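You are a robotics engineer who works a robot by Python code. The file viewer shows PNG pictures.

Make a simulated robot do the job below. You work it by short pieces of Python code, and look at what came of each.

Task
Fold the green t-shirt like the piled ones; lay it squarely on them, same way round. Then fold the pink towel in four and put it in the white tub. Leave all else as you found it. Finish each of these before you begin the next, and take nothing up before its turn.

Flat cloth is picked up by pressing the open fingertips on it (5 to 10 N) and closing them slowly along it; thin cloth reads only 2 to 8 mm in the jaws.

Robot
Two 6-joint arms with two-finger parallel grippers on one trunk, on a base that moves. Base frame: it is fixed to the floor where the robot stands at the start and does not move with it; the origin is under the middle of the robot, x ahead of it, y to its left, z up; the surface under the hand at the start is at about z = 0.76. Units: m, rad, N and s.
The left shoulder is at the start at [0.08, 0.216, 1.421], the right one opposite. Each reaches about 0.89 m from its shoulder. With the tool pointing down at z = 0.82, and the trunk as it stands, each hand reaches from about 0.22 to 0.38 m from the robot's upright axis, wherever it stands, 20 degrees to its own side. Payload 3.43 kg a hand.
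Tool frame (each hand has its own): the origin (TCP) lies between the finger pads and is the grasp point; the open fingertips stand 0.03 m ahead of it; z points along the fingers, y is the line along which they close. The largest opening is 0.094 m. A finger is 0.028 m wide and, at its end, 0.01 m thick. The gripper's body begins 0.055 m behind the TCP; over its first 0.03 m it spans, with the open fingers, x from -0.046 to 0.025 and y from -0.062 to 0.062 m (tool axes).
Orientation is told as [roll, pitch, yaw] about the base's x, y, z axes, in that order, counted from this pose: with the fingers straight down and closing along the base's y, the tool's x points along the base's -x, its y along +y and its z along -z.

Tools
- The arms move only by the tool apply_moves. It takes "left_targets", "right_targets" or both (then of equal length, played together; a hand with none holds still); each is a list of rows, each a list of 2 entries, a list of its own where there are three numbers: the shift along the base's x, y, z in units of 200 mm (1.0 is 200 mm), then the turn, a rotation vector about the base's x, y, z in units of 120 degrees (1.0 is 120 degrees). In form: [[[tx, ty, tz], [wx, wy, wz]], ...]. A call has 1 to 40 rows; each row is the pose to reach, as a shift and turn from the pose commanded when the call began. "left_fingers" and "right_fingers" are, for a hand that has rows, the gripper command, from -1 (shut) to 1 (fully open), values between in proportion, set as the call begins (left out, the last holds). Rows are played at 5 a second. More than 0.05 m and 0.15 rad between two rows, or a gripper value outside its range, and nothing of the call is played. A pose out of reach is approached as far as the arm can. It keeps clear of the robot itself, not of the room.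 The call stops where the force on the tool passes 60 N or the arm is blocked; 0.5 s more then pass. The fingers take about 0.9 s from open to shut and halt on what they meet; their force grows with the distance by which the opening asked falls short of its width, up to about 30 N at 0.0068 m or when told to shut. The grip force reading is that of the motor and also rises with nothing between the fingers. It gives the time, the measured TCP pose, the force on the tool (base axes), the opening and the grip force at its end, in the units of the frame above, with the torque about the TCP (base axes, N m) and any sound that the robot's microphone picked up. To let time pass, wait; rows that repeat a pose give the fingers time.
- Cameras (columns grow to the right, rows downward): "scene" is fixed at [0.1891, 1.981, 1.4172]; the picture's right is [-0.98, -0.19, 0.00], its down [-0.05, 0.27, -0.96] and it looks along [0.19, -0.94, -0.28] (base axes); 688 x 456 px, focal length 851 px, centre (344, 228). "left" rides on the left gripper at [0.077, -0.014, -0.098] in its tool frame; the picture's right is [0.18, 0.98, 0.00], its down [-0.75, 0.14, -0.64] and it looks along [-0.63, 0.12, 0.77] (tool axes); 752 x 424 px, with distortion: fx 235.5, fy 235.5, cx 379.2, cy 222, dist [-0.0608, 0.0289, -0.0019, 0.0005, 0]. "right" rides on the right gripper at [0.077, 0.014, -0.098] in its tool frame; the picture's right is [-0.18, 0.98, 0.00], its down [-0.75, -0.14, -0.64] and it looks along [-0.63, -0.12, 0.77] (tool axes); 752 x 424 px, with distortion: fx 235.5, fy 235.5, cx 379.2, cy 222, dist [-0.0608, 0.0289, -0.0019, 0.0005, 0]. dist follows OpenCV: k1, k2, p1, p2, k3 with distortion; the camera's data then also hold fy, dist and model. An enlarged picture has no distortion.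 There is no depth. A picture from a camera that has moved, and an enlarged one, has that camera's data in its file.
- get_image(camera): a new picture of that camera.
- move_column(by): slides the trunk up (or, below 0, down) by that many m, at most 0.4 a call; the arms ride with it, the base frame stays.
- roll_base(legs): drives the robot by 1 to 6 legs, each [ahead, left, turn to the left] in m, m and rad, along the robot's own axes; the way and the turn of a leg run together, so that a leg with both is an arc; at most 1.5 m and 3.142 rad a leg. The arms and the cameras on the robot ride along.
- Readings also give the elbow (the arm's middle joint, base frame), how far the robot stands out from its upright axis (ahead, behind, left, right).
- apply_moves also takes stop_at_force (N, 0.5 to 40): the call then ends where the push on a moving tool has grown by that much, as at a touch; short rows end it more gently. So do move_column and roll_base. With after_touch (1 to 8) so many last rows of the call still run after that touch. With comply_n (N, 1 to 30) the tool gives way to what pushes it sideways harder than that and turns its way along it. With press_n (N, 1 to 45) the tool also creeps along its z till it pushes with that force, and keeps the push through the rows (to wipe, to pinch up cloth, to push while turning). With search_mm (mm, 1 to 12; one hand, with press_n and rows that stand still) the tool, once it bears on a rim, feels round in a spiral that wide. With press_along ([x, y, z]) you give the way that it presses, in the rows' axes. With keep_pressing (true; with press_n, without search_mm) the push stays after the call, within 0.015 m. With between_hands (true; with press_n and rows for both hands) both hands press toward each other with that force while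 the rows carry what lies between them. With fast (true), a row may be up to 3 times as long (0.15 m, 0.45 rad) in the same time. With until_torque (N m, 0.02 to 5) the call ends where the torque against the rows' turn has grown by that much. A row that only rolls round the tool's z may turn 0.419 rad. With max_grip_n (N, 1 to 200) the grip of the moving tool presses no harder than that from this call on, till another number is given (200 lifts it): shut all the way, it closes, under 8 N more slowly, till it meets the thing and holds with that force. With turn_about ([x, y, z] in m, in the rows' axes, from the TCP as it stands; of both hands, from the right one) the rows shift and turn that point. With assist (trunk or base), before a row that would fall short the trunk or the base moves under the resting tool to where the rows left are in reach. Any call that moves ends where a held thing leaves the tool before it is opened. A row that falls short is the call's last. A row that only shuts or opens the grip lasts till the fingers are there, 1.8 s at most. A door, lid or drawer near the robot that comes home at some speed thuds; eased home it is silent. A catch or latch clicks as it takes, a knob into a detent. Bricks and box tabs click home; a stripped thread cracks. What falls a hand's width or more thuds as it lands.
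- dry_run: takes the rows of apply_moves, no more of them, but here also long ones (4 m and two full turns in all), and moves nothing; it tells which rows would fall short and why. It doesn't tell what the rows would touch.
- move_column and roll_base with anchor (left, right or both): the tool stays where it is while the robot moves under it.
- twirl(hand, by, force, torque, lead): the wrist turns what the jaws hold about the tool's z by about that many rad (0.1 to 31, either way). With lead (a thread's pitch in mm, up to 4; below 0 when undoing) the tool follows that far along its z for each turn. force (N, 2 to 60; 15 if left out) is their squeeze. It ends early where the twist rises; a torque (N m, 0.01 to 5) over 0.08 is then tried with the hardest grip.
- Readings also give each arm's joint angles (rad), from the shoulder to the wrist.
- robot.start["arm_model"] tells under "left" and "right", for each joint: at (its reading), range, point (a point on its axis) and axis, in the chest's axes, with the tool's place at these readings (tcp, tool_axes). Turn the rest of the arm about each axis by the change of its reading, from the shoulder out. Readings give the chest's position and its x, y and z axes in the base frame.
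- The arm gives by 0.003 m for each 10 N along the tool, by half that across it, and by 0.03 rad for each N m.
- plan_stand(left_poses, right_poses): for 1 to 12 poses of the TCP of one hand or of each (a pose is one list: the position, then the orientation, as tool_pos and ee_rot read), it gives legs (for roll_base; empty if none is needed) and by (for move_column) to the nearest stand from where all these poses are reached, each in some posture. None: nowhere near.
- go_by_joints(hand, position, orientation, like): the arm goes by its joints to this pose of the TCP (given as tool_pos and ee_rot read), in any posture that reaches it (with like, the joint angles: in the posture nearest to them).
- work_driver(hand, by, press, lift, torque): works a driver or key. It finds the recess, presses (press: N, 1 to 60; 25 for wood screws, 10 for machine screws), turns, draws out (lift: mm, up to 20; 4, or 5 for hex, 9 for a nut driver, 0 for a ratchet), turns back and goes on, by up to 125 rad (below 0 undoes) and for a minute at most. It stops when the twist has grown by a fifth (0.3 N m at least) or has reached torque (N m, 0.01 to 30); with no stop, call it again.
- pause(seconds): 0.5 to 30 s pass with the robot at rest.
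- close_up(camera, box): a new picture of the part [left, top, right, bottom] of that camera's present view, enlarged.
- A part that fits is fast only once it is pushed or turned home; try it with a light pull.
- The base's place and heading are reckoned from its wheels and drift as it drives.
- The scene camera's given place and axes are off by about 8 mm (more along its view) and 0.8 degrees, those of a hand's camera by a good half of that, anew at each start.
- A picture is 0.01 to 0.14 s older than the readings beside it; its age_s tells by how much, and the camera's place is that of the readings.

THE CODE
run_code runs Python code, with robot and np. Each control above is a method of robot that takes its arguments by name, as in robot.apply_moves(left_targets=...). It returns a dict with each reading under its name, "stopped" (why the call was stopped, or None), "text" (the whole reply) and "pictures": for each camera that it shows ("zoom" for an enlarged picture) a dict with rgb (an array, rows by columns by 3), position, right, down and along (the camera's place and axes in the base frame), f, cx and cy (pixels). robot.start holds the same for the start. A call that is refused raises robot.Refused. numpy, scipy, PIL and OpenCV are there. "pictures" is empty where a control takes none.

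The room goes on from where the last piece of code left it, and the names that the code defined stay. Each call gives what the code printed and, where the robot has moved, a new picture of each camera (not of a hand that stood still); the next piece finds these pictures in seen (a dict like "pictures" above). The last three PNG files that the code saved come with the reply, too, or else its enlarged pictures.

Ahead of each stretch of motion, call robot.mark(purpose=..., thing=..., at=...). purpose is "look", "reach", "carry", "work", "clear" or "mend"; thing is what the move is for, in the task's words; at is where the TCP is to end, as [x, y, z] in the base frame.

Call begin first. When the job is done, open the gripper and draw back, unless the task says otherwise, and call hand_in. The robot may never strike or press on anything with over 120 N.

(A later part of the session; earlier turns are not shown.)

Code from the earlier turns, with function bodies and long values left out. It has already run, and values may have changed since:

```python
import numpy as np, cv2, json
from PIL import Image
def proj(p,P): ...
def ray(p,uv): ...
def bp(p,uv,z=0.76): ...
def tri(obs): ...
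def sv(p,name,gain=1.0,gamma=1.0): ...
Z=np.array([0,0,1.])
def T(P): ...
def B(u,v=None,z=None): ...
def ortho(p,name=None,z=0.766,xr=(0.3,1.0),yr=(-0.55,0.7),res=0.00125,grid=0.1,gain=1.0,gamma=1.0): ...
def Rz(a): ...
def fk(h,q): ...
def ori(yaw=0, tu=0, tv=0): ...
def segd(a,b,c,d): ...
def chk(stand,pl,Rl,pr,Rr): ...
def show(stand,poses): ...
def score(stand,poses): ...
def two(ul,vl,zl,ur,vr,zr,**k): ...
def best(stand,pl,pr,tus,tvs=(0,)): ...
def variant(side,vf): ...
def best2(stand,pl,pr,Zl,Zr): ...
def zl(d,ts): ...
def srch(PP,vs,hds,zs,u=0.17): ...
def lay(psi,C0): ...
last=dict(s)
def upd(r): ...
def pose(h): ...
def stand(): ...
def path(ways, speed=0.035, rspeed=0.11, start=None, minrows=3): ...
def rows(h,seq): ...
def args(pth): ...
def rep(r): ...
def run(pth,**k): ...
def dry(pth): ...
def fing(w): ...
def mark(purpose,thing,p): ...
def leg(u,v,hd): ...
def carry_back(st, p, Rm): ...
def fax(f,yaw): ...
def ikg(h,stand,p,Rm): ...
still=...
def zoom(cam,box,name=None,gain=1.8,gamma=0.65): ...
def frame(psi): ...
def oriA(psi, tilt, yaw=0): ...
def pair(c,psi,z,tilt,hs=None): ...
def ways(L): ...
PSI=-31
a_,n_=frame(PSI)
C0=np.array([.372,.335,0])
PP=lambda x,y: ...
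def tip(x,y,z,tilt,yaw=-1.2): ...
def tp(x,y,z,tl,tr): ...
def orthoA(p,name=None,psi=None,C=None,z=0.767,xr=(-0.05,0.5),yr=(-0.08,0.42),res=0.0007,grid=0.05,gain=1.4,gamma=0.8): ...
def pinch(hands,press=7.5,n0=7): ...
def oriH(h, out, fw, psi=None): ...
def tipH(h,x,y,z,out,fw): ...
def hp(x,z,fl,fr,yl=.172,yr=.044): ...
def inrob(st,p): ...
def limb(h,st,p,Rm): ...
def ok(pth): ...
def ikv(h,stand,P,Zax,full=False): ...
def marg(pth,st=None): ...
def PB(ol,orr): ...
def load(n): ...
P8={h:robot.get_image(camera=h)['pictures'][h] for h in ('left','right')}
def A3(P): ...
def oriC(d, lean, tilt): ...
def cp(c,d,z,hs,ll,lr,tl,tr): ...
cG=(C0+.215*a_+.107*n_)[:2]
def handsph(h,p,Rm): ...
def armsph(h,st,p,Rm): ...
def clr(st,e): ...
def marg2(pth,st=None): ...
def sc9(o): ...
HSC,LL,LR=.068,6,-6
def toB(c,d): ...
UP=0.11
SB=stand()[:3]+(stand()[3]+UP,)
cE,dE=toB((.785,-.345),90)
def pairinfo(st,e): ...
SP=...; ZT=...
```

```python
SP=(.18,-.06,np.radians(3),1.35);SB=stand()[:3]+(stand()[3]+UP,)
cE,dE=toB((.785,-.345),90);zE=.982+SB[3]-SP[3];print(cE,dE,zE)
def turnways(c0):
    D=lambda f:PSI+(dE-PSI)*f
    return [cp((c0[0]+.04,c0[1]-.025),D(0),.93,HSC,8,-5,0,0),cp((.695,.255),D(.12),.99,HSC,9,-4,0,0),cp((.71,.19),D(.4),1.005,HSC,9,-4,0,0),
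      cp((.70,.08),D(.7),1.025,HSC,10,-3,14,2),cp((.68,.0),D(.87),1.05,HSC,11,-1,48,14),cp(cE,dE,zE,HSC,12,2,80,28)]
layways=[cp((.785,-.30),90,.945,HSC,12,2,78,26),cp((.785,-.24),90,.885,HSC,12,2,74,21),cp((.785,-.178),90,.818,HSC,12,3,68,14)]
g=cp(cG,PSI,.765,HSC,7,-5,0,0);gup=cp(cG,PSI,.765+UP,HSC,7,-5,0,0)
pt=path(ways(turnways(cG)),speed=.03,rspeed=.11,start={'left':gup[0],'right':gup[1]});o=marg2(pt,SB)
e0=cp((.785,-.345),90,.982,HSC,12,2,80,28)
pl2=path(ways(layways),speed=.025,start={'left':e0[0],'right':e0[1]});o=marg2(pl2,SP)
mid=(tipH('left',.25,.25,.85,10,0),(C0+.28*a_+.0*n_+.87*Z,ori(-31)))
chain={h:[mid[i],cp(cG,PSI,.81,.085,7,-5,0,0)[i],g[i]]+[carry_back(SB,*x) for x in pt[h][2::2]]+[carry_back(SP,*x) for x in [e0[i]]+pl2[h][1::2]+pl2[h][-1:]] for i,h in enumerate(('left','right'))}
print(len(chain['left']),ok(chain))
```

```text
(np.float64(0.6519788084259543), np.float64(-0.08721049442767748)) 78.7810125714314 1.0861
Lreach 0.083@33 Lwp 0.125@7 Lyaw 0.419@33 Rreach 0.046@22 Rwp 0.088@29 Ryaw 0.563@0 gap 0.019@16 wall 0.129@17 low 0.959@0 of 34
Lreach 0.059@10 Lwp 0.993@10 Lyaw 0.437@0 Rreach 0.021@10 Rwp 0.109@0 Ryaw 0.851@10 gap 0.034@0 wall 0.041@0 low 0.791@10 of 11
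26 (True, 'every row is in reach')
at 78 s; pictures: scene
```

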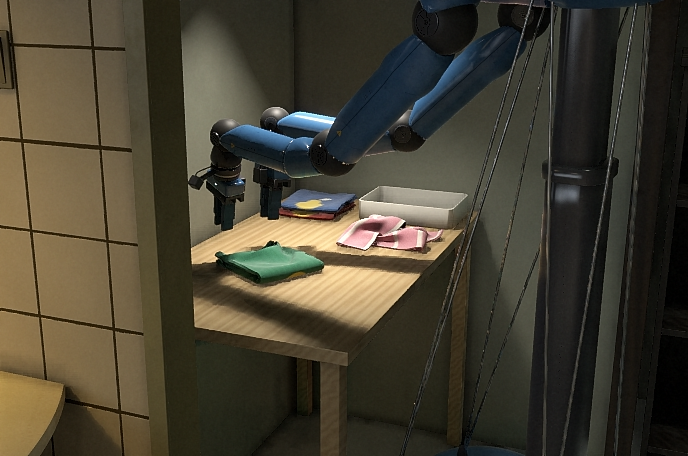

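```python
Rp=ori(-31);pat=lambda z:(C0+.302*a_+.08*n_+(z+.03)*Z,Rp)
lw=cp(cG,PSI,.825,.125,10,-5,0,0)[0]
pth=path({'left':[lw],'right':[pat(.818)]},speed=.03,rspeed=.13);marg2(pth);o,t=ok(pth);print(t)
if o:
    mark('work','green t-shirt',pat(.772)[0])
    r=run(pth,left_fingers=fing(0.052),right_fingers=fing(0.012),max_grip_n=200)
    r=run(path({'right':[pat(.765)]},speed=.012),stop_at_force=10)
    zoom('scene',[205,200,355,300],'c.png',2.0,0.6)
```

```text
Lreach 0.052@0 Lwp 0.126@13 Lyaw 0.866@0 Rreach 0.058@0 Rwp 0.313@13 Ryaw 0.604@13 gap 0.054@0 wall 0.094@0 low 0.891@13 of 14
every row is in reach
stopped None t 81.4
left [0.6782 0.4279 0.8543] z-axis [-0.08 -0.15 -0.99] y-axis [ 0.86 -0.51  0.  ] F [2.5, -2.1, 1.5] w 0.0515 g 0.0
right [0.6722 0.2483 0.8477] z-axis [-0. -0. -1.] y-axis [ 0.51  0.86 -0.  ] F [-0.2, -0.1, 0.0] w 0.0123 g 0.0
stand [ 0.114  0.31  -8.219  1.344]
["left joints allow a turn about the tool's z of: [1.047, -4.887]", "right joints allow a turn about the tool's z of: [2.094, -3.84]"]
stopped stopped in row 6 (right hand): the force on the tool changed by as much as was asked; the commanded pose now lies on the row's line, as far along as the tool got t 84.3
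left [0.678  0.4277 0.8547] z-axis [-0.08 -0.15 -0.99] y-axis [ 0.86 -0.51  0.  ] F [2.8, -0.7, 1.9] w 0.0515 g 0.1
right [0.6724 0.2479 0.8013] z-axis [-0. -0. -1.] y-axis [ 0.51  0.86 -0.  ] F [-0.6, -0.6, 3.5] w 0.0123 g 0.2
stand [ 0.114  0.31  -8.219  1.344]
["right joints allow a turn about the tool's z of: [2.094, -3.84]", "stopped in row 6 (right hand): the force on the tool changed by as much as was asked; the commanded pose now lies on the row's line, as far along as the tool got"]
at 84 s; pictures: scene, right, left, c.png
```

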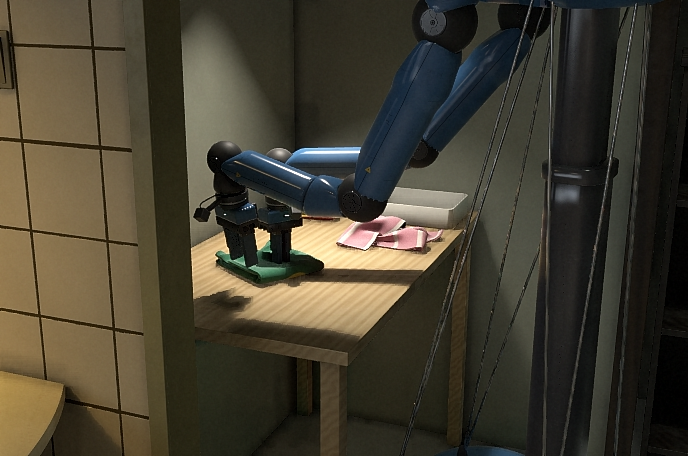

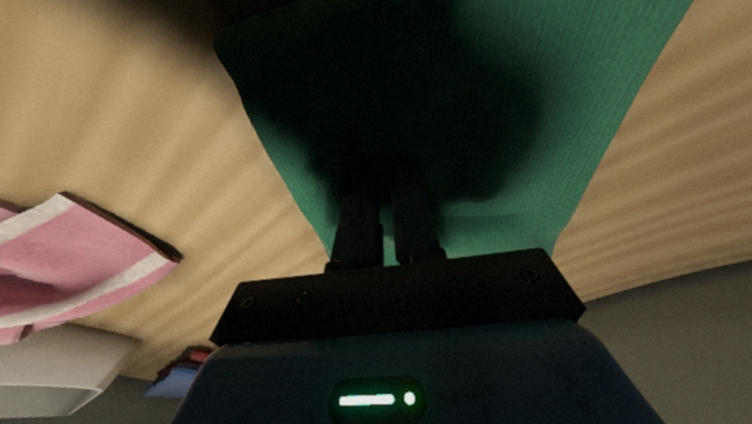

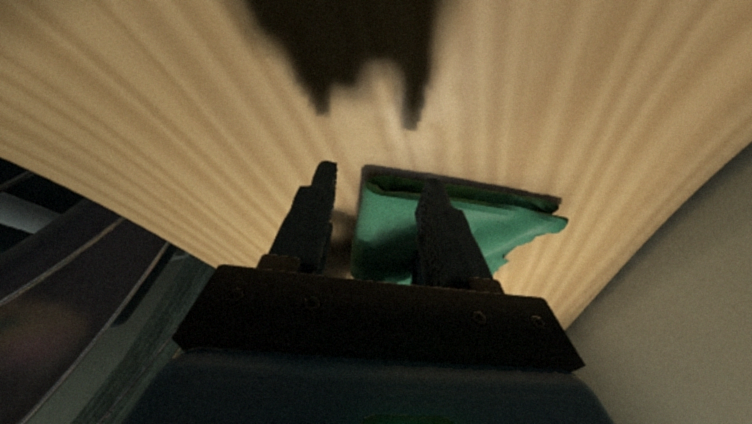

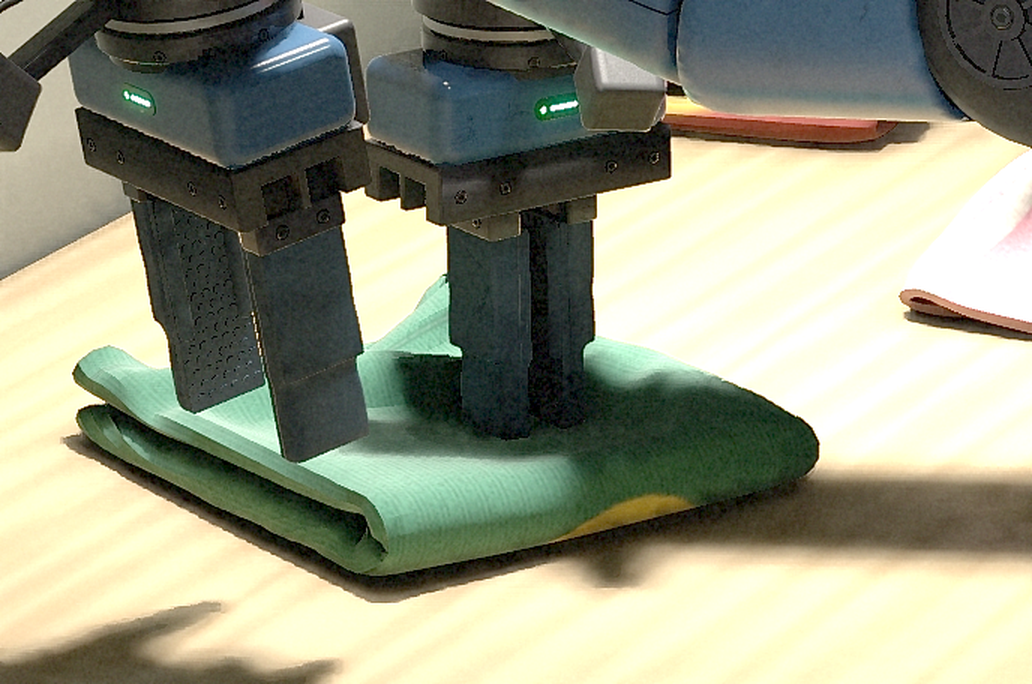

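```python
pre=cp(cG,PSI,.805,.070,7,-5,0,0)
W=[(lw,(C0+.295*a_+.07*n_+.84*Z,ori(-42))),(cp(cG,PSI,.822,.105,9,-5,0,0)[0],(C0+.24*a_+.036*n_+.845*Z,ori(-95))),pre]
pth=path(ways(W),speed=.025,rspeed=.13);marg2(pth);o,t=ok(pth);print(t)
if o:
    mark('reach','green t-shirt',cp(cG,PSI,.768,HSC,7,-5,0,0)[1][0])
    r=run(pth,right_fingers=fing(0.052))
    P9={h:robot.get_image(camera=h)['pictures'][h] for h in ('left','right')}
    kw=dict(z=.78,xr=(.1,.5),yr=(-.05,.27),res=0.0006)
    Image.fromarray(np.hstack([orthoA(P9['left'],**kw),orthoA(P9['right'],**kw)])).save('a.png');zoom('scene',[205,170,385,300],'c.png',2.0,0.6)
```

```text
Lreach 0.128@2 Lwp 0.126@2 Lyaw 0.950@14 Rreach 0.062@0 Rwp 0.193@10 Ryaw 0.549@14 gap 0.024@14 wall 0.192@2 low 0.860@0 of 15
every row is in reach
stopped None t 87.8
left [0.6498 0.3792 0.8348] z-axis [-0.06 -0.1  -0.99] y-axis [ 0.86 -0.51 -0.  ] F [2.7, 1.7, 3.9] w 0.0515 g 0.1
right [0.5734 0.2542 0.8326] z-axis [ 0.05  0.07 -1.  ] y-axis [ 0.85 -0.52  0.  ] F [0.6, -1.2, -0.2] w 0.0524 g 0.0
stand [ 0.114  0.31  -8.219  1.344]
["left joints allow a turn about the tool's z of: [1.047, -4.712]", "right joints allow a turn about the tool's z of: [0.524, -5.411]"]
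at 88 s; pictures: scene, right, left, a.png, c.png
```

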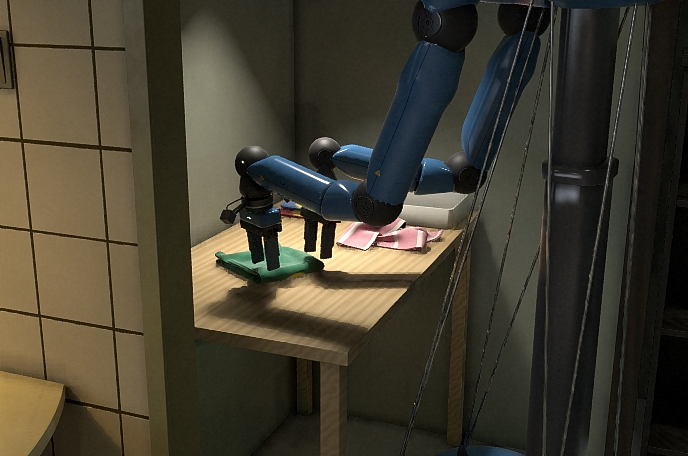

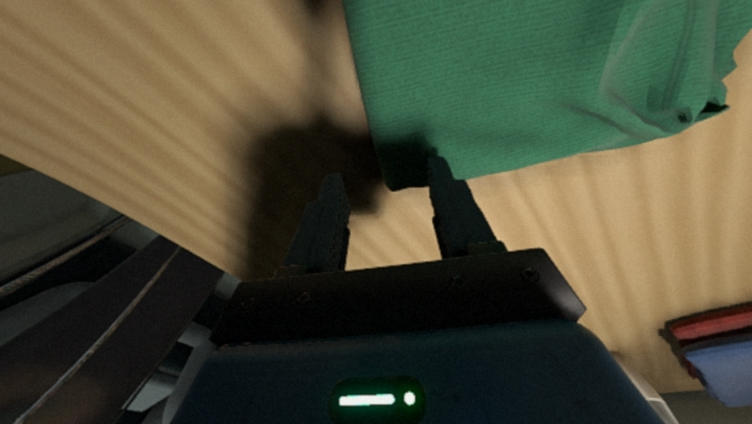

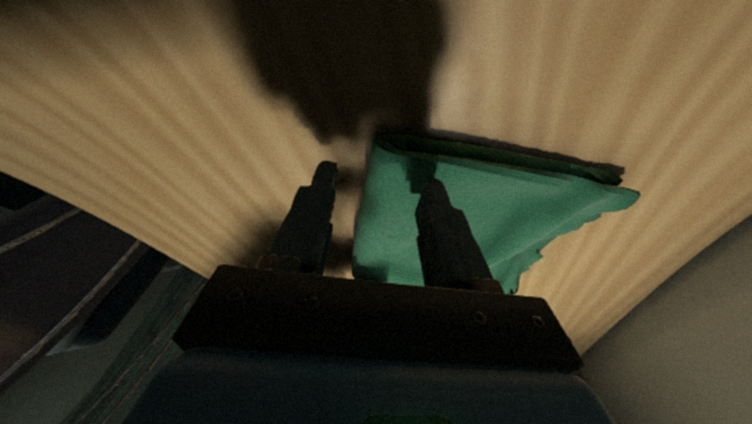

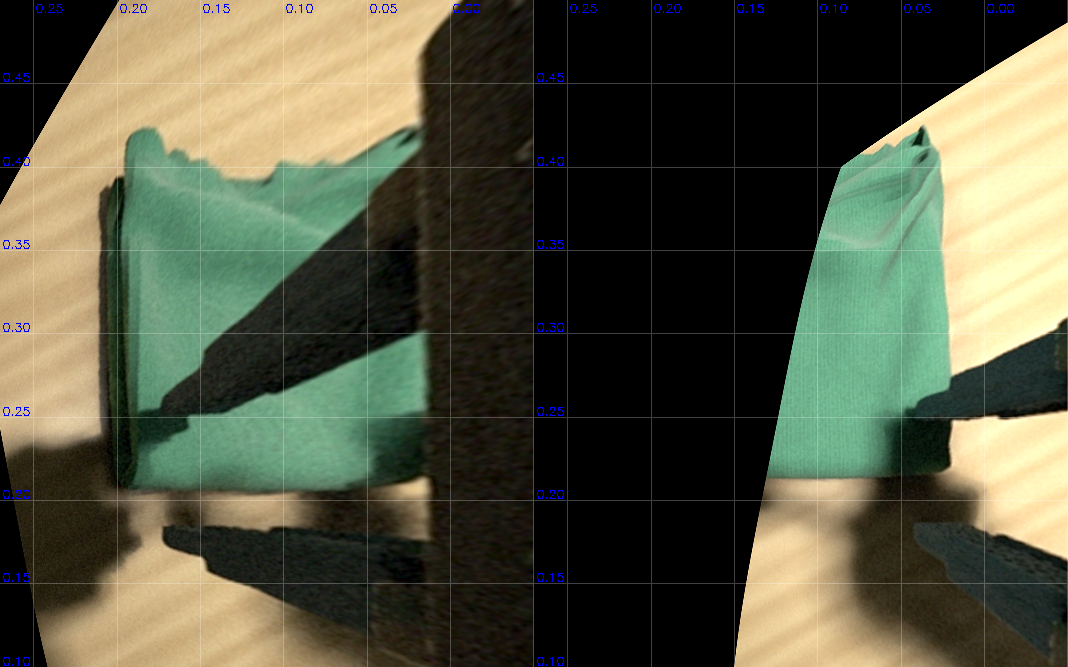

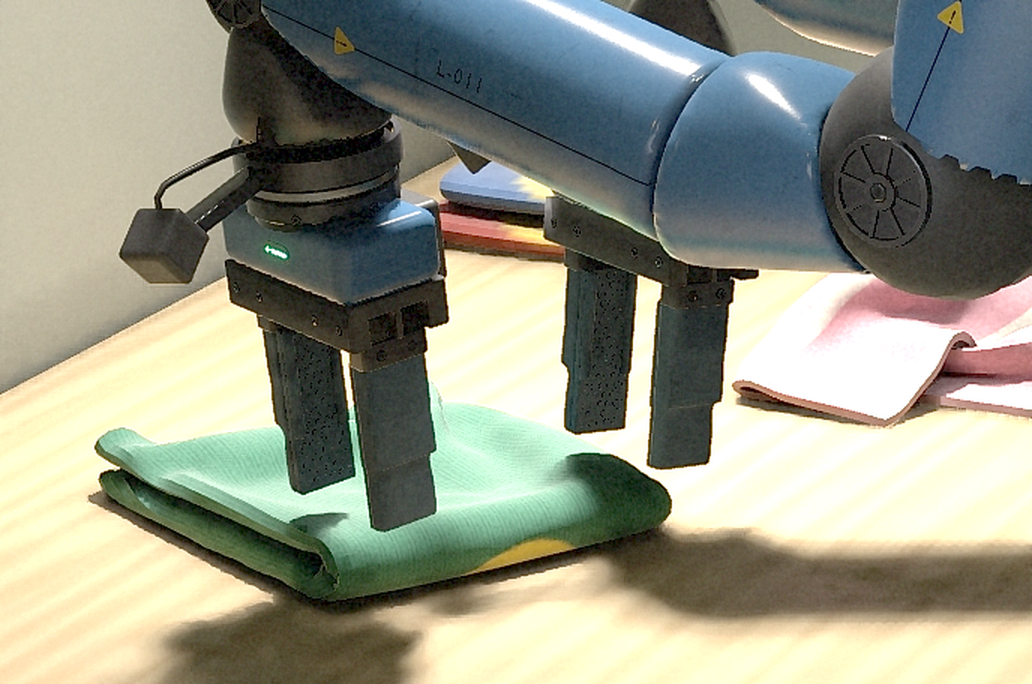

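```python
cG=(C0+.218*a_+.109*n_)[:2];HSC=.0665
g=cp(cG,PSI,.774,HSC,7,-5,0,0);pth=path(ways([g]),speed=.015);marg2(pth)
mark('reach','green t-shirt',g[1][0])
r=run(pth)
pinch(['left','right'],press=8.5,n0=8)
zoom('left',[290,110,490,235],'a.png',3,0.6);zoom('right',[290,100,490,235],'b.png',3,0.6);zoom('scene',[205,200,355,300],'c.png',2.0,0.6)
```

```text
Lreach 0.118@2 Lwp 0.214@0 Lyaw 0.945@2 Rreach 0.133@2 Rwp 0.297@0 Ryaw 0.546@0 gap 0.018@2 wall 0.222@2 low 0.846@2 of 3
stopped None t 88.8
left [0.6513 0.3762 0.8038] z-axis [-0.06 -0.1  -0.99] y-axis [ 0.86 -0.51 -0.  ] F [2.7, -1.2, 2.3] w 0.0515 g 0.1
right [0.5792 0.2574 0.8045] z-axis [ 0.05  0.07 -1.  ] y-axis [ 0.86 -0.51  0.  ] F [-0.6, -0.7, 0.5] w 0.0524 g 0.1
stand [ 0.114  0.31  -8.219  1.344]
["left joints allow a turn about the tool's z of: [1.047, -4.712]", "right joints allow a turn about the tool's z of: [0.524, -5.411]"]
stopped None t 90.5
left [0.6502 0.3758 0.7988] z-axis [-0.06 -0.1  -0.99] y-axis [ 0.86 -0.51  0.  ] F [4.1, -0.6, 7.3] w 0.0518 g 0.3
right [0.5794 0.2575 0.7977] z-axis [ 0.06  0.07 -1.  ] y-axis [ 0.86 -0.52  0.01] F [-1.8, -0.6, 7.8] w 0.0521 g 0.0
stand [ 0.114  0.31  -8.219  1.344]
['left_mean force: [4.07, -0.97, 4.75]', 'right_mean force: [-1.13, -0.44, 4.44]', "left joints allow a turn about the tool's z of: [1.047, -4.712]", "right joints allow a turn about the tool's z of: [0.524, -5.411]"]
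stopped None t 94.3
left [0.6508 0.3748 0.7981] z-axis [-0.05 -0.11 -0.99] y-axis [ 0.86 -0.52  0.01] F [1.6, -1.8, 8.8] w 0.0154 g 4.6
right [0.5806 0.2575 0.7983] z-axis [ 0.05  0.08 -1.  ] y-axis [ 0.86 -0.51  0.  ] F [0.6, -2.2, 8.0] w 0.0174 g 4.6
stand [ 0.114  0.31  -8.219  1.344]
['left_mean force: [2.19, -1.81, 8.41]', 'right_mean force: [0.48, -2.33, 8.22]', "left joints allow a turn about the tool's z of: [1.047, -4.712]", "right joints allow a turn about the tool's z of: [0.524, -5.411]"]
at 94 s; pictures: scene, right, left, a.png, b.png, c.png
```

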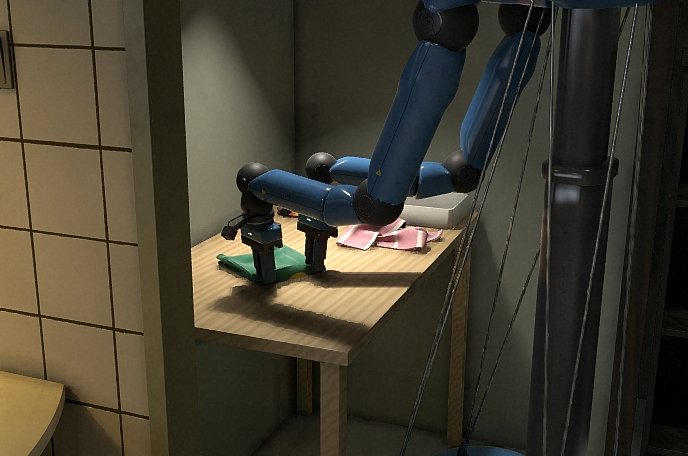

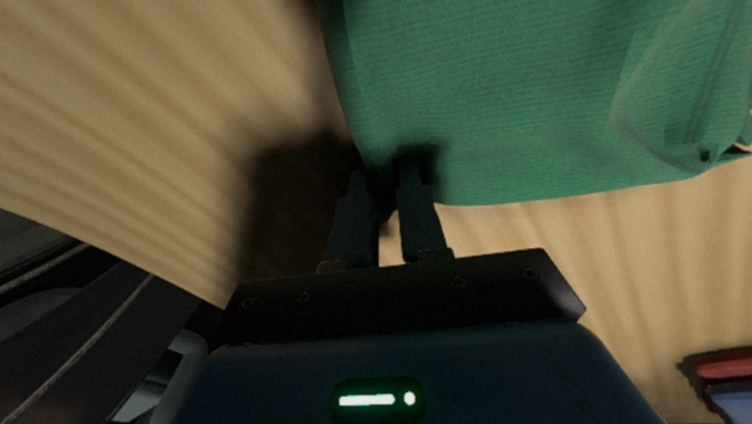

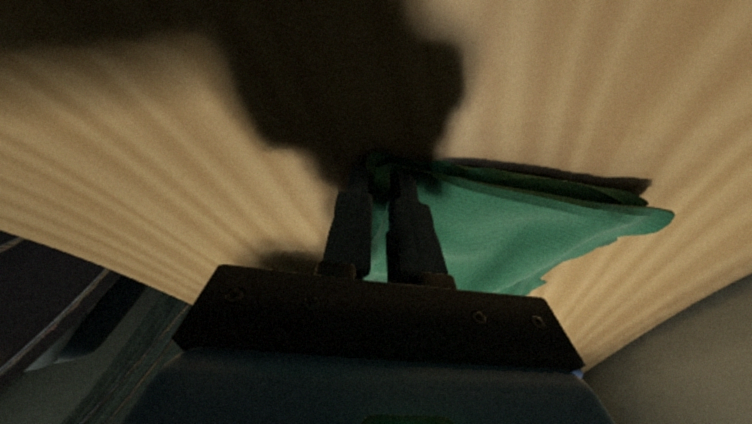

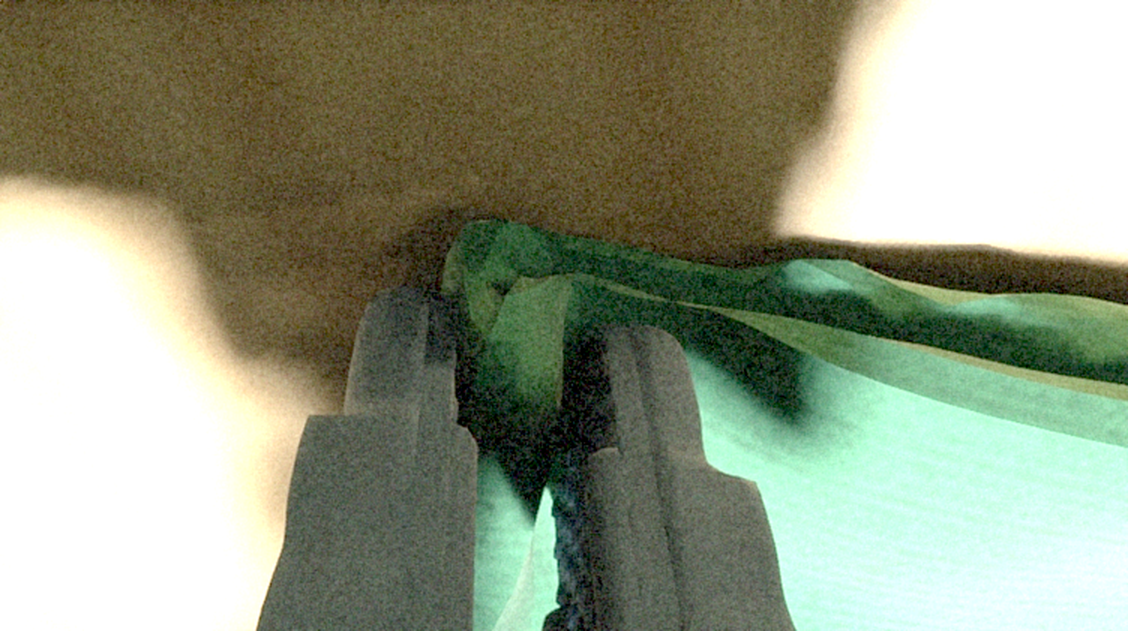

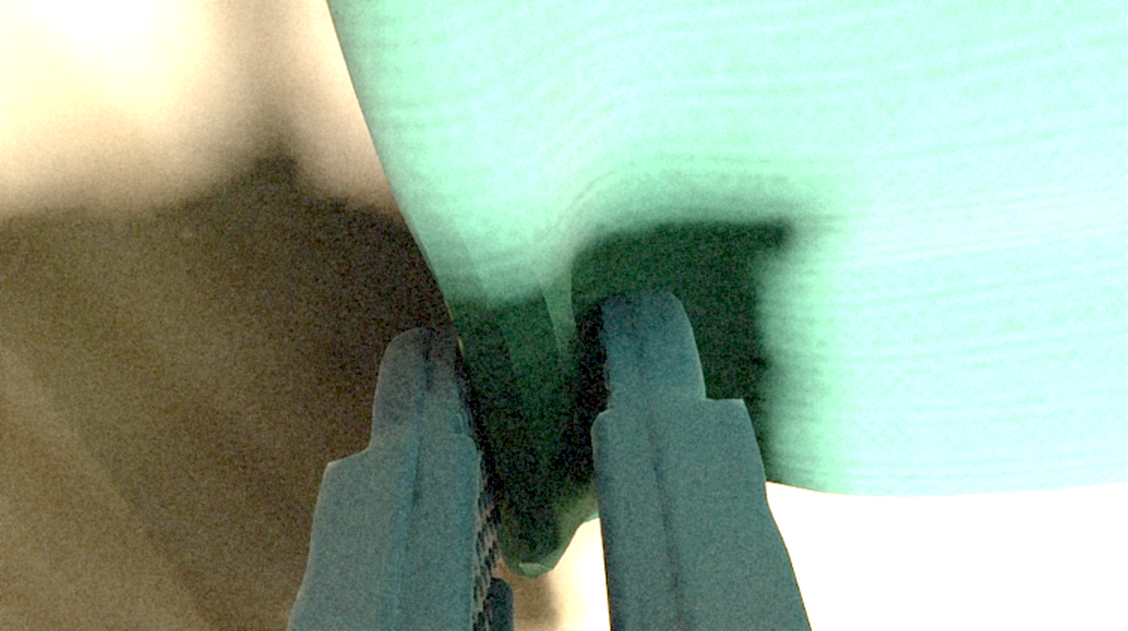

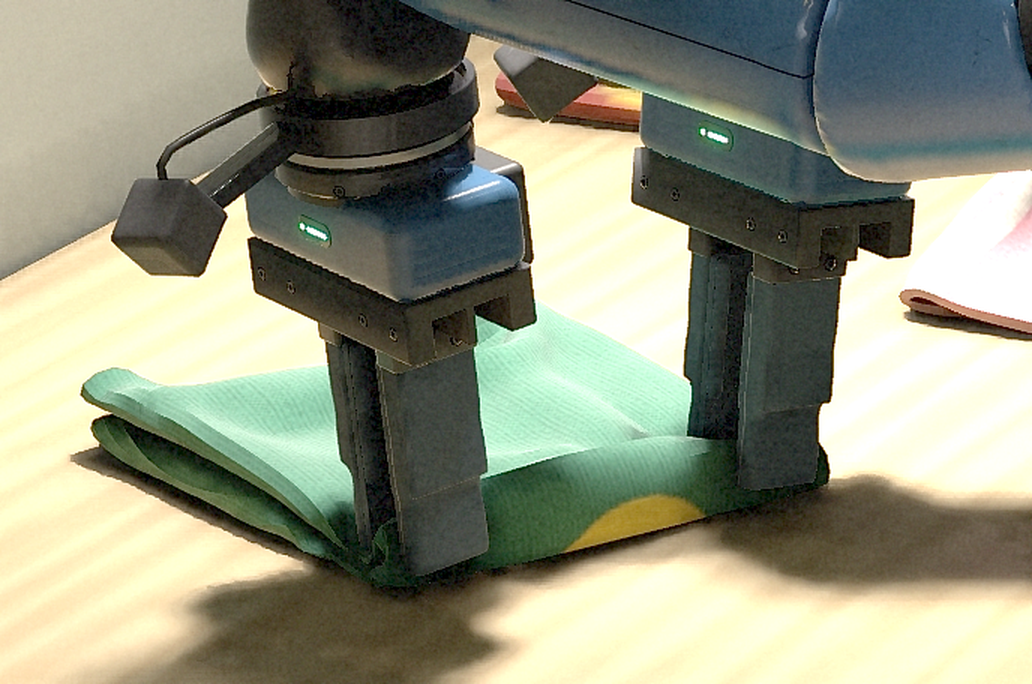

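```python
mark('reach','green t-shirt',g[1][0])
r=upd(robot.apply_moves(left_targets=still(3),right_targets=still(3),left_fingers=-1,right_fingers=-1,max_grip_n=20));rep(r)
if min(last['left_grasp_force'],last['right_grasp_force'])>12 and min(last['left_gripper_width'],last['right_gripper_width'])>0.005:
    mark('carry','green t-shirt',cp((.785,-.178),90,.818,HSC,12,3,68,14)[1][0])
    r=upd(robot.move_column(by=UP));rep(r)
zoom('left',[250,20,550,235],'a.png',2,0.6);zoom('right',[250,20,550,235],'b.png',2,0.6);zoom('scene',[190,170,385,300],'c.png',2.0,0.6)
```

```text
stopped None t 95.5
left [0.6507 0.3752 0.7985] z-axis [-0.06 -0.11 -0.99] y-axis [ 0.86 -0.51  0.  ] F [1.8, -0.3, 10.1] w 0.0104 g 14.9
right [0.5798 0.2583 0.7983] z-axis [ 0.05  0.07 -1.  ] y-axis [ 0.86 -0.51  0.01] F [-0.2, -0.3, 9.1] w 0.0095 g 15.1
stand [ 0.114  0.31  -8.219  1.344]
['left_mean force: [1.95, -0.97, 9.4]', 'right_mean force: [0.11, -1.75, 9.01]', "left joints allow a turn about the tool's z of: [1.047, -4.712]", "right joints allow a turn about the tool's z of: [0.524, -5.411]"]
stopped None t 97.4
left [0.6508 0.3748 0.9035] z-axis [-0.07 -0.11 -0.99] y-axis [ 0.86 -0.51 -0.  ] F [1.5, 0.3, 1.6] w 0.007 g 23.0
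right [0.5798 0.2575 0.9029] z-axis [ 0.04  0.08 -1.  ] y-axis [ 0.86 -0.51 -0.  ] F [-0.8, 0.6, -1.1] w 0.0067 g 25.7
stand [ 0.114  0.31  -8.219  1.454]
at 98 s; pictures: scene, right, left, a.png, b.png, c.png
```

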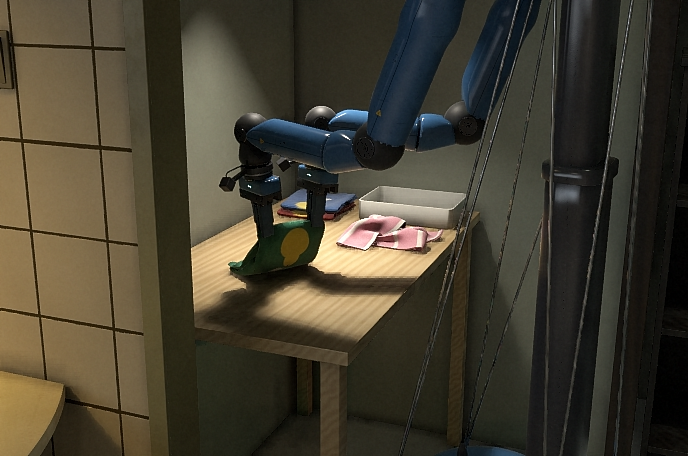

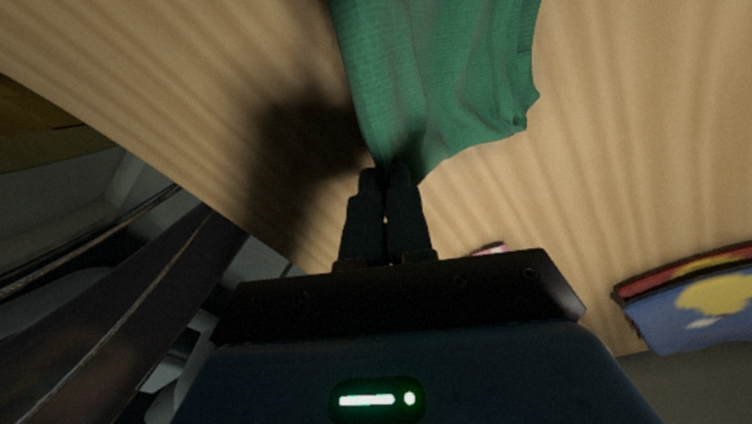

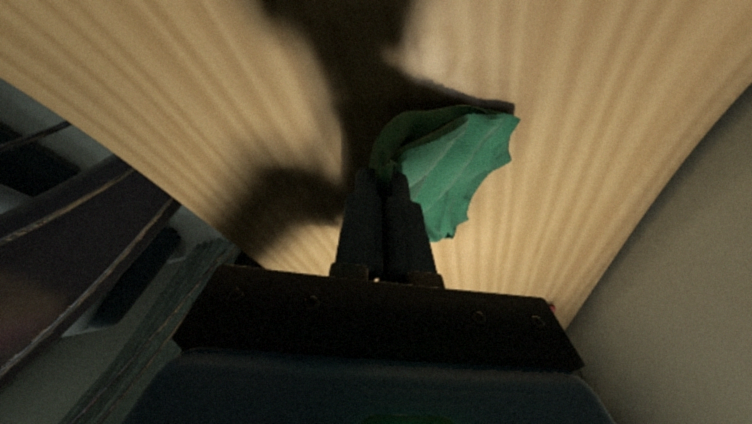

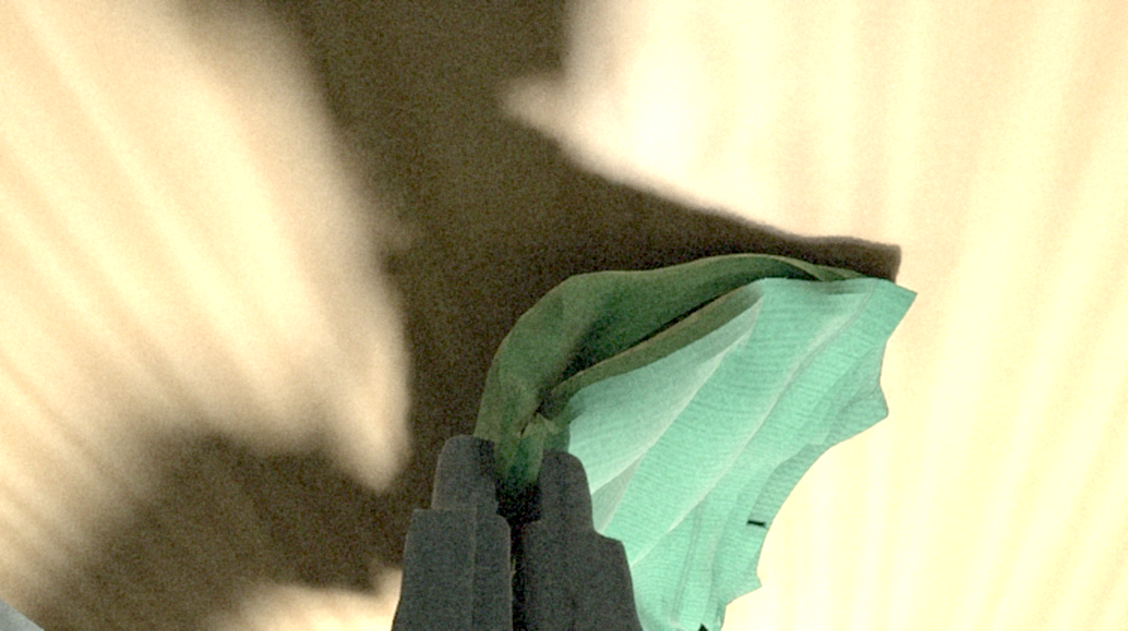

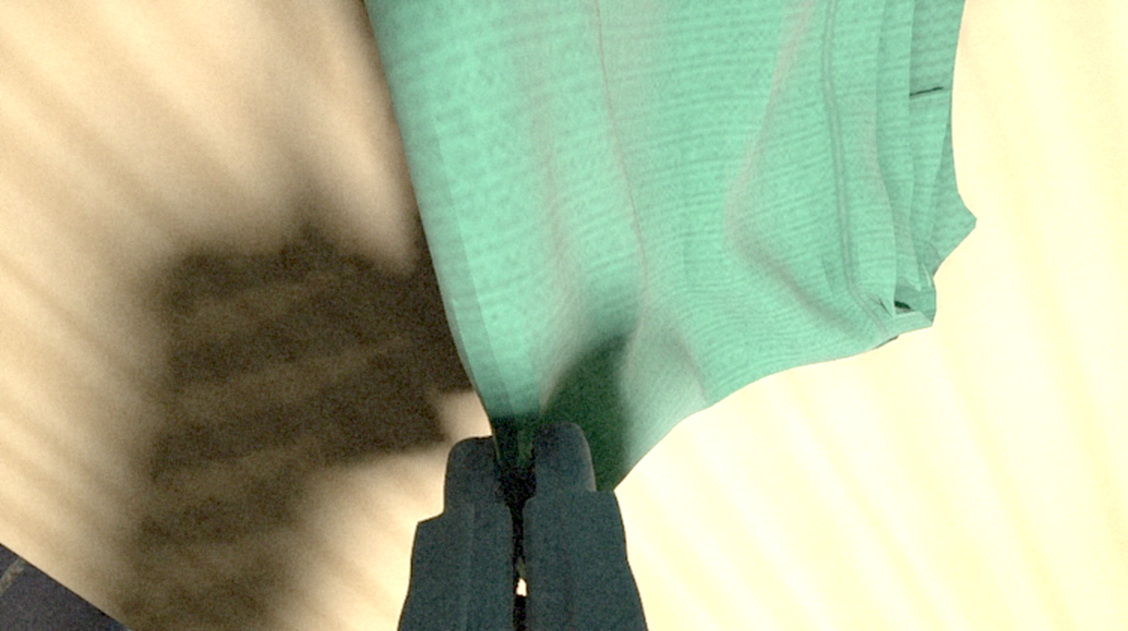

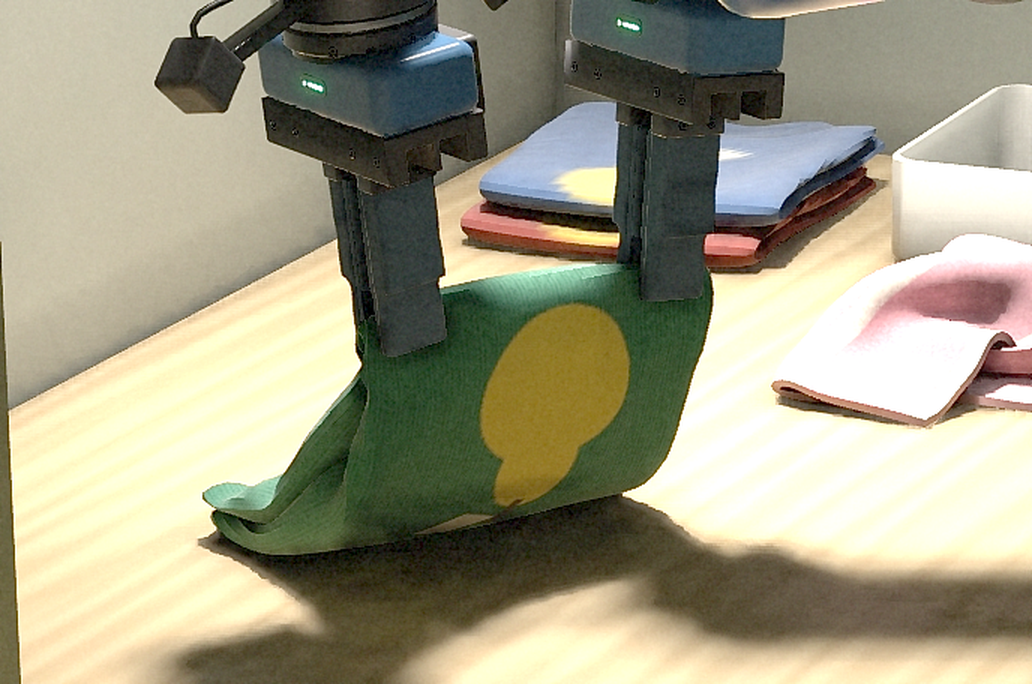

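```python
SB=stand()
Wt=turnways(cG)
pt=path(ways(Wt),speed=.03,rspeed=.11);marg2(pt);o,t=ok(pt);print(len(pt['left']),t)
if o:
    r=run(pt)
    zoom('scene',[200,60,470,270],'c.png',2.0,0.6)
```

```text
Lreach 0.082@33 Lwp 0.126@7 Lyaw 0.420@33 Rreach 0.047@22 Rwp 0.085@29 Ryaw 0.564@0 gap 0.016@16 wall 0.130@17 low 0.958@0 of 34
34 every row is in reach
stopped None t 105.0
left [ 0.5867 -0.0446  1.0916] z-axis [ 0.02 -0.98 -0.17] y-axis [ 0.04  0.17 -0.98] F [3.3, -2.5, -0.9] w 0.0064 g 20.6
right [ 0.7186 -0.0863  1.1123] z-axis [-0.05 -0.46 -0.89] y-axis [ 0.17  0.87 -0.46] F [-0.8, 2.1, -1.7] w 0.0062 g 23.7
stand [ 0.114  0.31  -8.219  1.454]
["left joints allow a turn about the tool's z of: [3.142, -0.175]", "right joints allow a turn about the tool's z of: [3.142, -2.793]"]
at 105 s; pictures: scene, right, left, c.png
```

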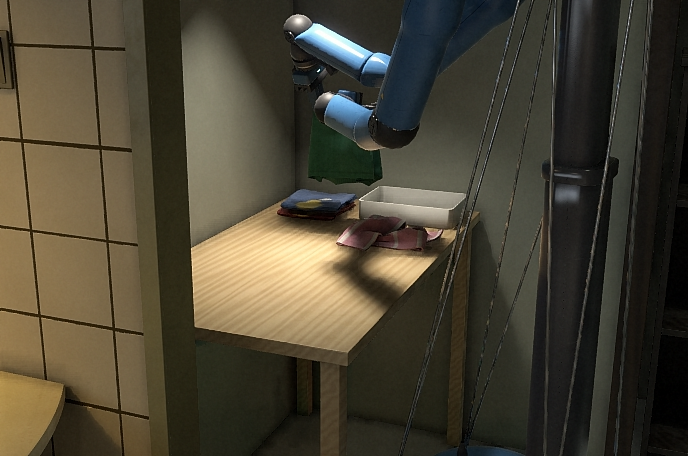

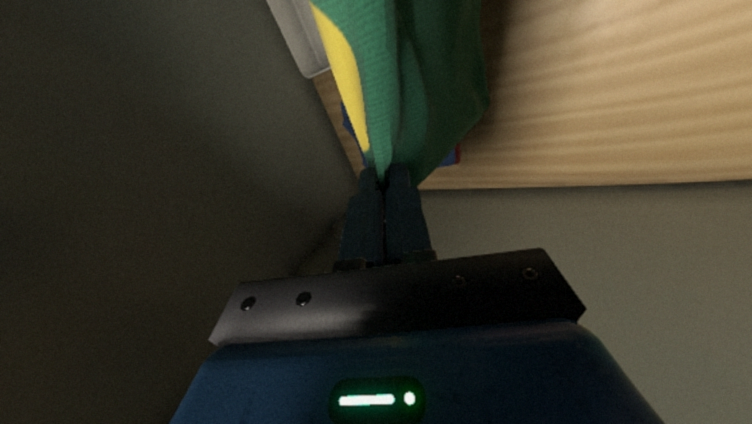

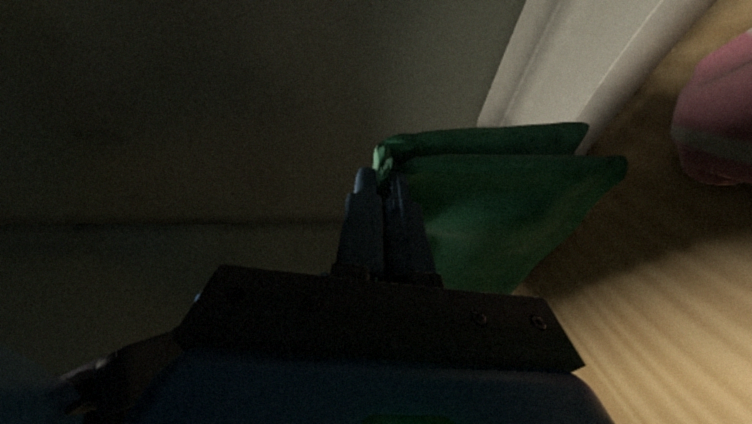

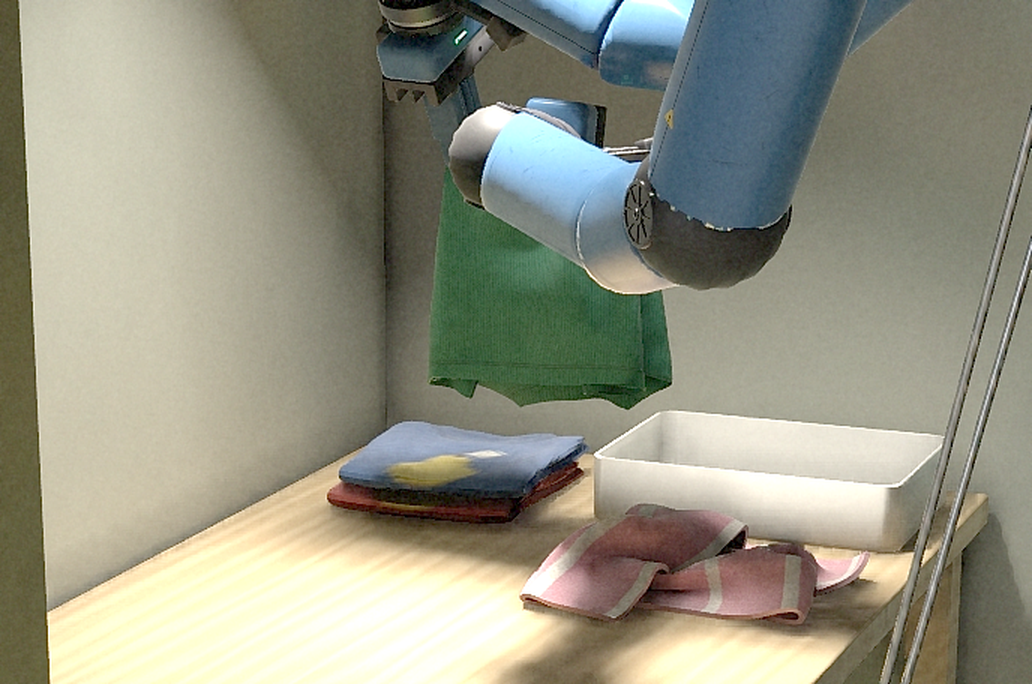

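```python
print('floor things',T(bp(P8['right'],(660,90),0.05)),T(bp(P8['right'],(630,140),0.02)))
r=upd(robot.roll_base(legs=[leg(0.178,-0.055,2.5)]));rep(r)
PA={h:robot.get_image(camera=h)['pictures'][h] for h in ('left','right')}
kw=dict(z=0.795,xr=(0.55,1.0),yr=(-0.5,0.0),res=0.0009,grid=0.05,gain=2.2,gamma=0.7)
Image.fromarray(np.hstack([ortho(PA['left'],**kw),ortho(PA['right'],**kw)])).save('a.png');zs=zoom('scene',[230,90,430,240],'c.png',2.0,0.6)
```

```text
floor things [-0.2098  1.2694  0.05  ] [-0.1519  1.5124  0.02  ]
stopped None t 110.2
left [ 0.7124 -0.3219  1.0924] z-axis [ 0.21 -0.96 -0.17] y-axis [ 0.    0.17 -0.98] F [4.8, -2.1, -2.6] w 0.0064 g 21.7
right [ 0.8501 -0.3359  1.1141] z-axis [ 0.04 -0.46 -0.89] y-axis [-0.01  0.89 -0.46] F [-0.7, 0.7, -1.7] w 0.0062 g 23.5
stand [ 0.179 -0.067  2.954  1.454]
at 111 s; pictures: scene, right, left, a.png, c.png
```

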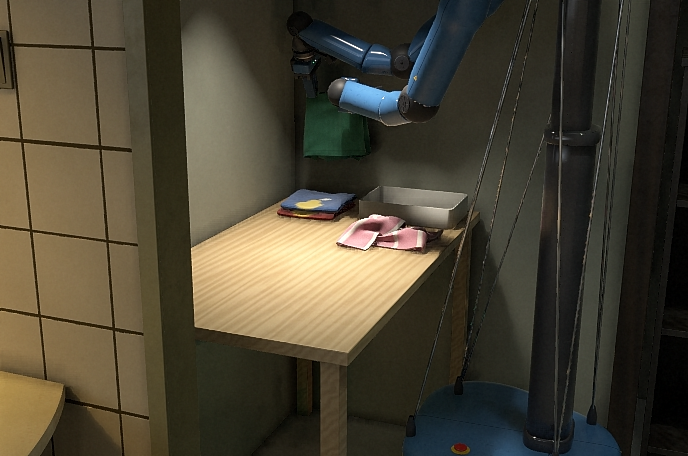

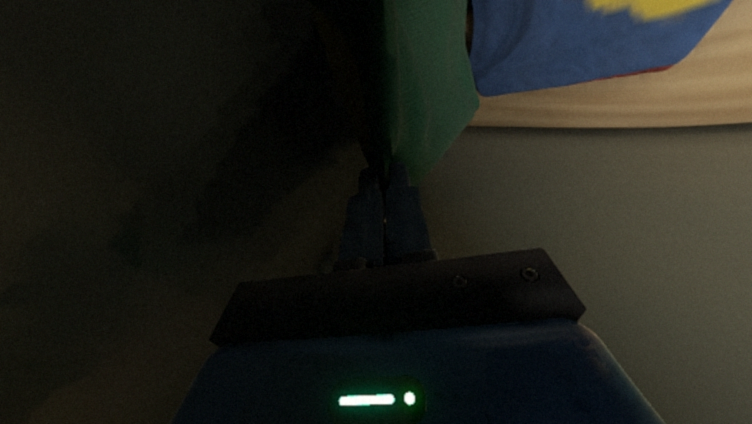

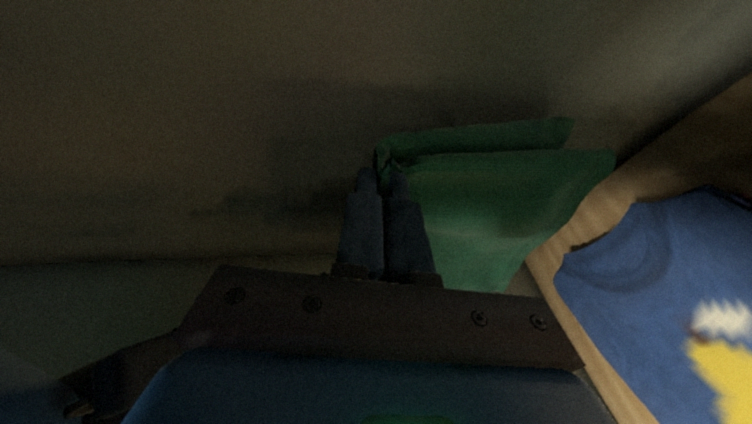

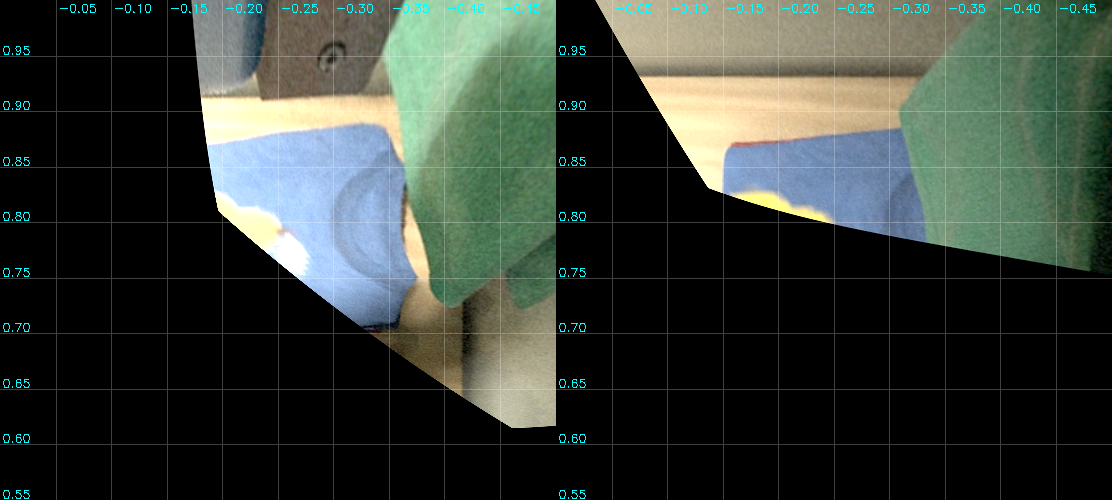

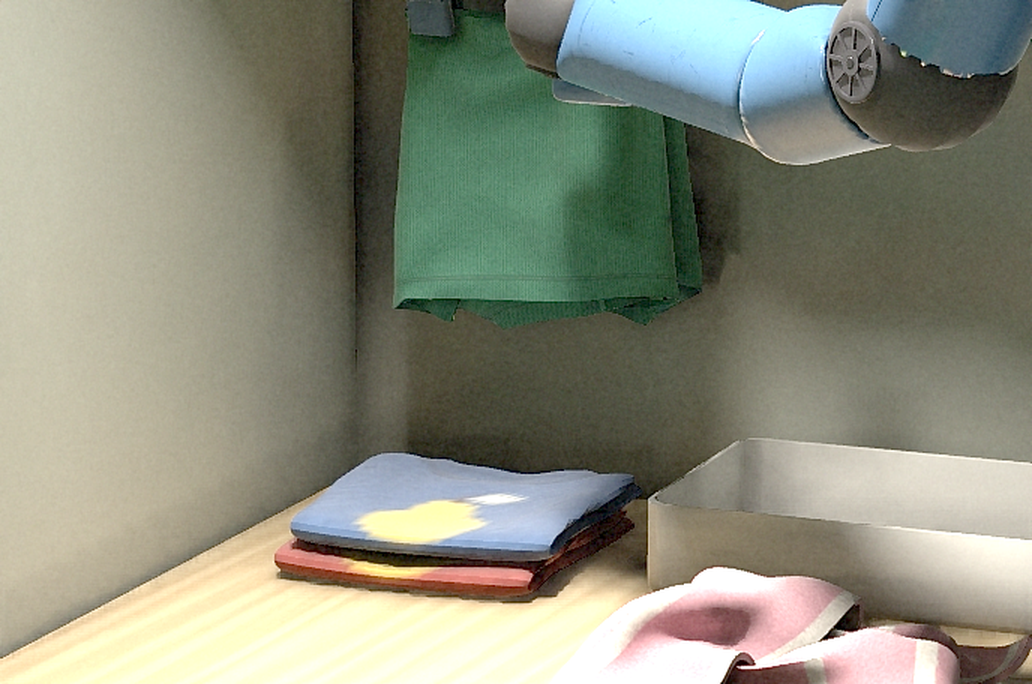

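```python
ZS=zs
for nm,o in dict(hemNear=[(PA['left'],(614,152)),(ZS,(678/1.5,298/1.5))],chestNear=[(PA['left'],(574,118)),(ZS,(702/1.5,292/1.5))],
   hemFar=[(PA['right'],(480,100)),(ZS,(395/1.5,305/1.5))],
   blueNearCollar=[(PA['left'],(712,186)),(ZS,(634/1.5,475/1.5))],
   blueFarCollar=[(PA['left'],(556,272)),(PA['right'],(483,93))],
   blueFarCollarS=[(PA['left'],(556,272)),(ZS,(385/1.5,454/1.5))],
   stem=[(PA['left'],(696,330)),(ZS,(462/1.5,501/1.5))],
   farFold=[(PA['right'],(672,66)),(ZS,(291/1.5,522/1.5))]).items():
    X,e=tri(o);print(nm,T(X),e)
for h in ('left','right'):
    p,Rm=pose(h);print(h,'tip',p+0.03*Rm[:,2])
zoom('left',[480,80,752,300],'a.png',3,0.6)
```

```text
hemNear [ 0.6818 -0.3595  0.9213] [array([ 2.1, -2.4]), array([-1.8, -0.4])]
chestNear [ 0.6831 -0.4092  0.9159] [array([ 1.8, -3. ]), array([-2.4, -0.3])]
hemFar [ 0.8602 -0.3208  0.9102] [array([0.7, 3.2]), array([3.3, 0.7])]
blueNearCollar [ 0.7044 -0.3487  0.8028] [array([-2.4,  1.6]), array([1.5, 0.2])]
blueFarCollar [ 0.8821 -0.3435  0.7883] [array([1.6, 5.5]), array([-5.2, -1.7])]
blueFarCollarS [ 0.8789 -0.3478  0.7988] [array([-4. ,  2.3]), array([5. , 3.4])]
stem [ 0.7879 -0.2536  0.7998] [array([-2.2,  0.6]), array([1.3, 0.6])]
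farFold [ 0.8661 -0.1562  0.8032] [array([ 0.1, -1.2]), array([-1. , -0.4])]
left tip [ 0.7188 -0.3508  1.0873]
right tip [ 0.8513 -0.3498  1.0875]
at 113 s; pictures: a.png
```

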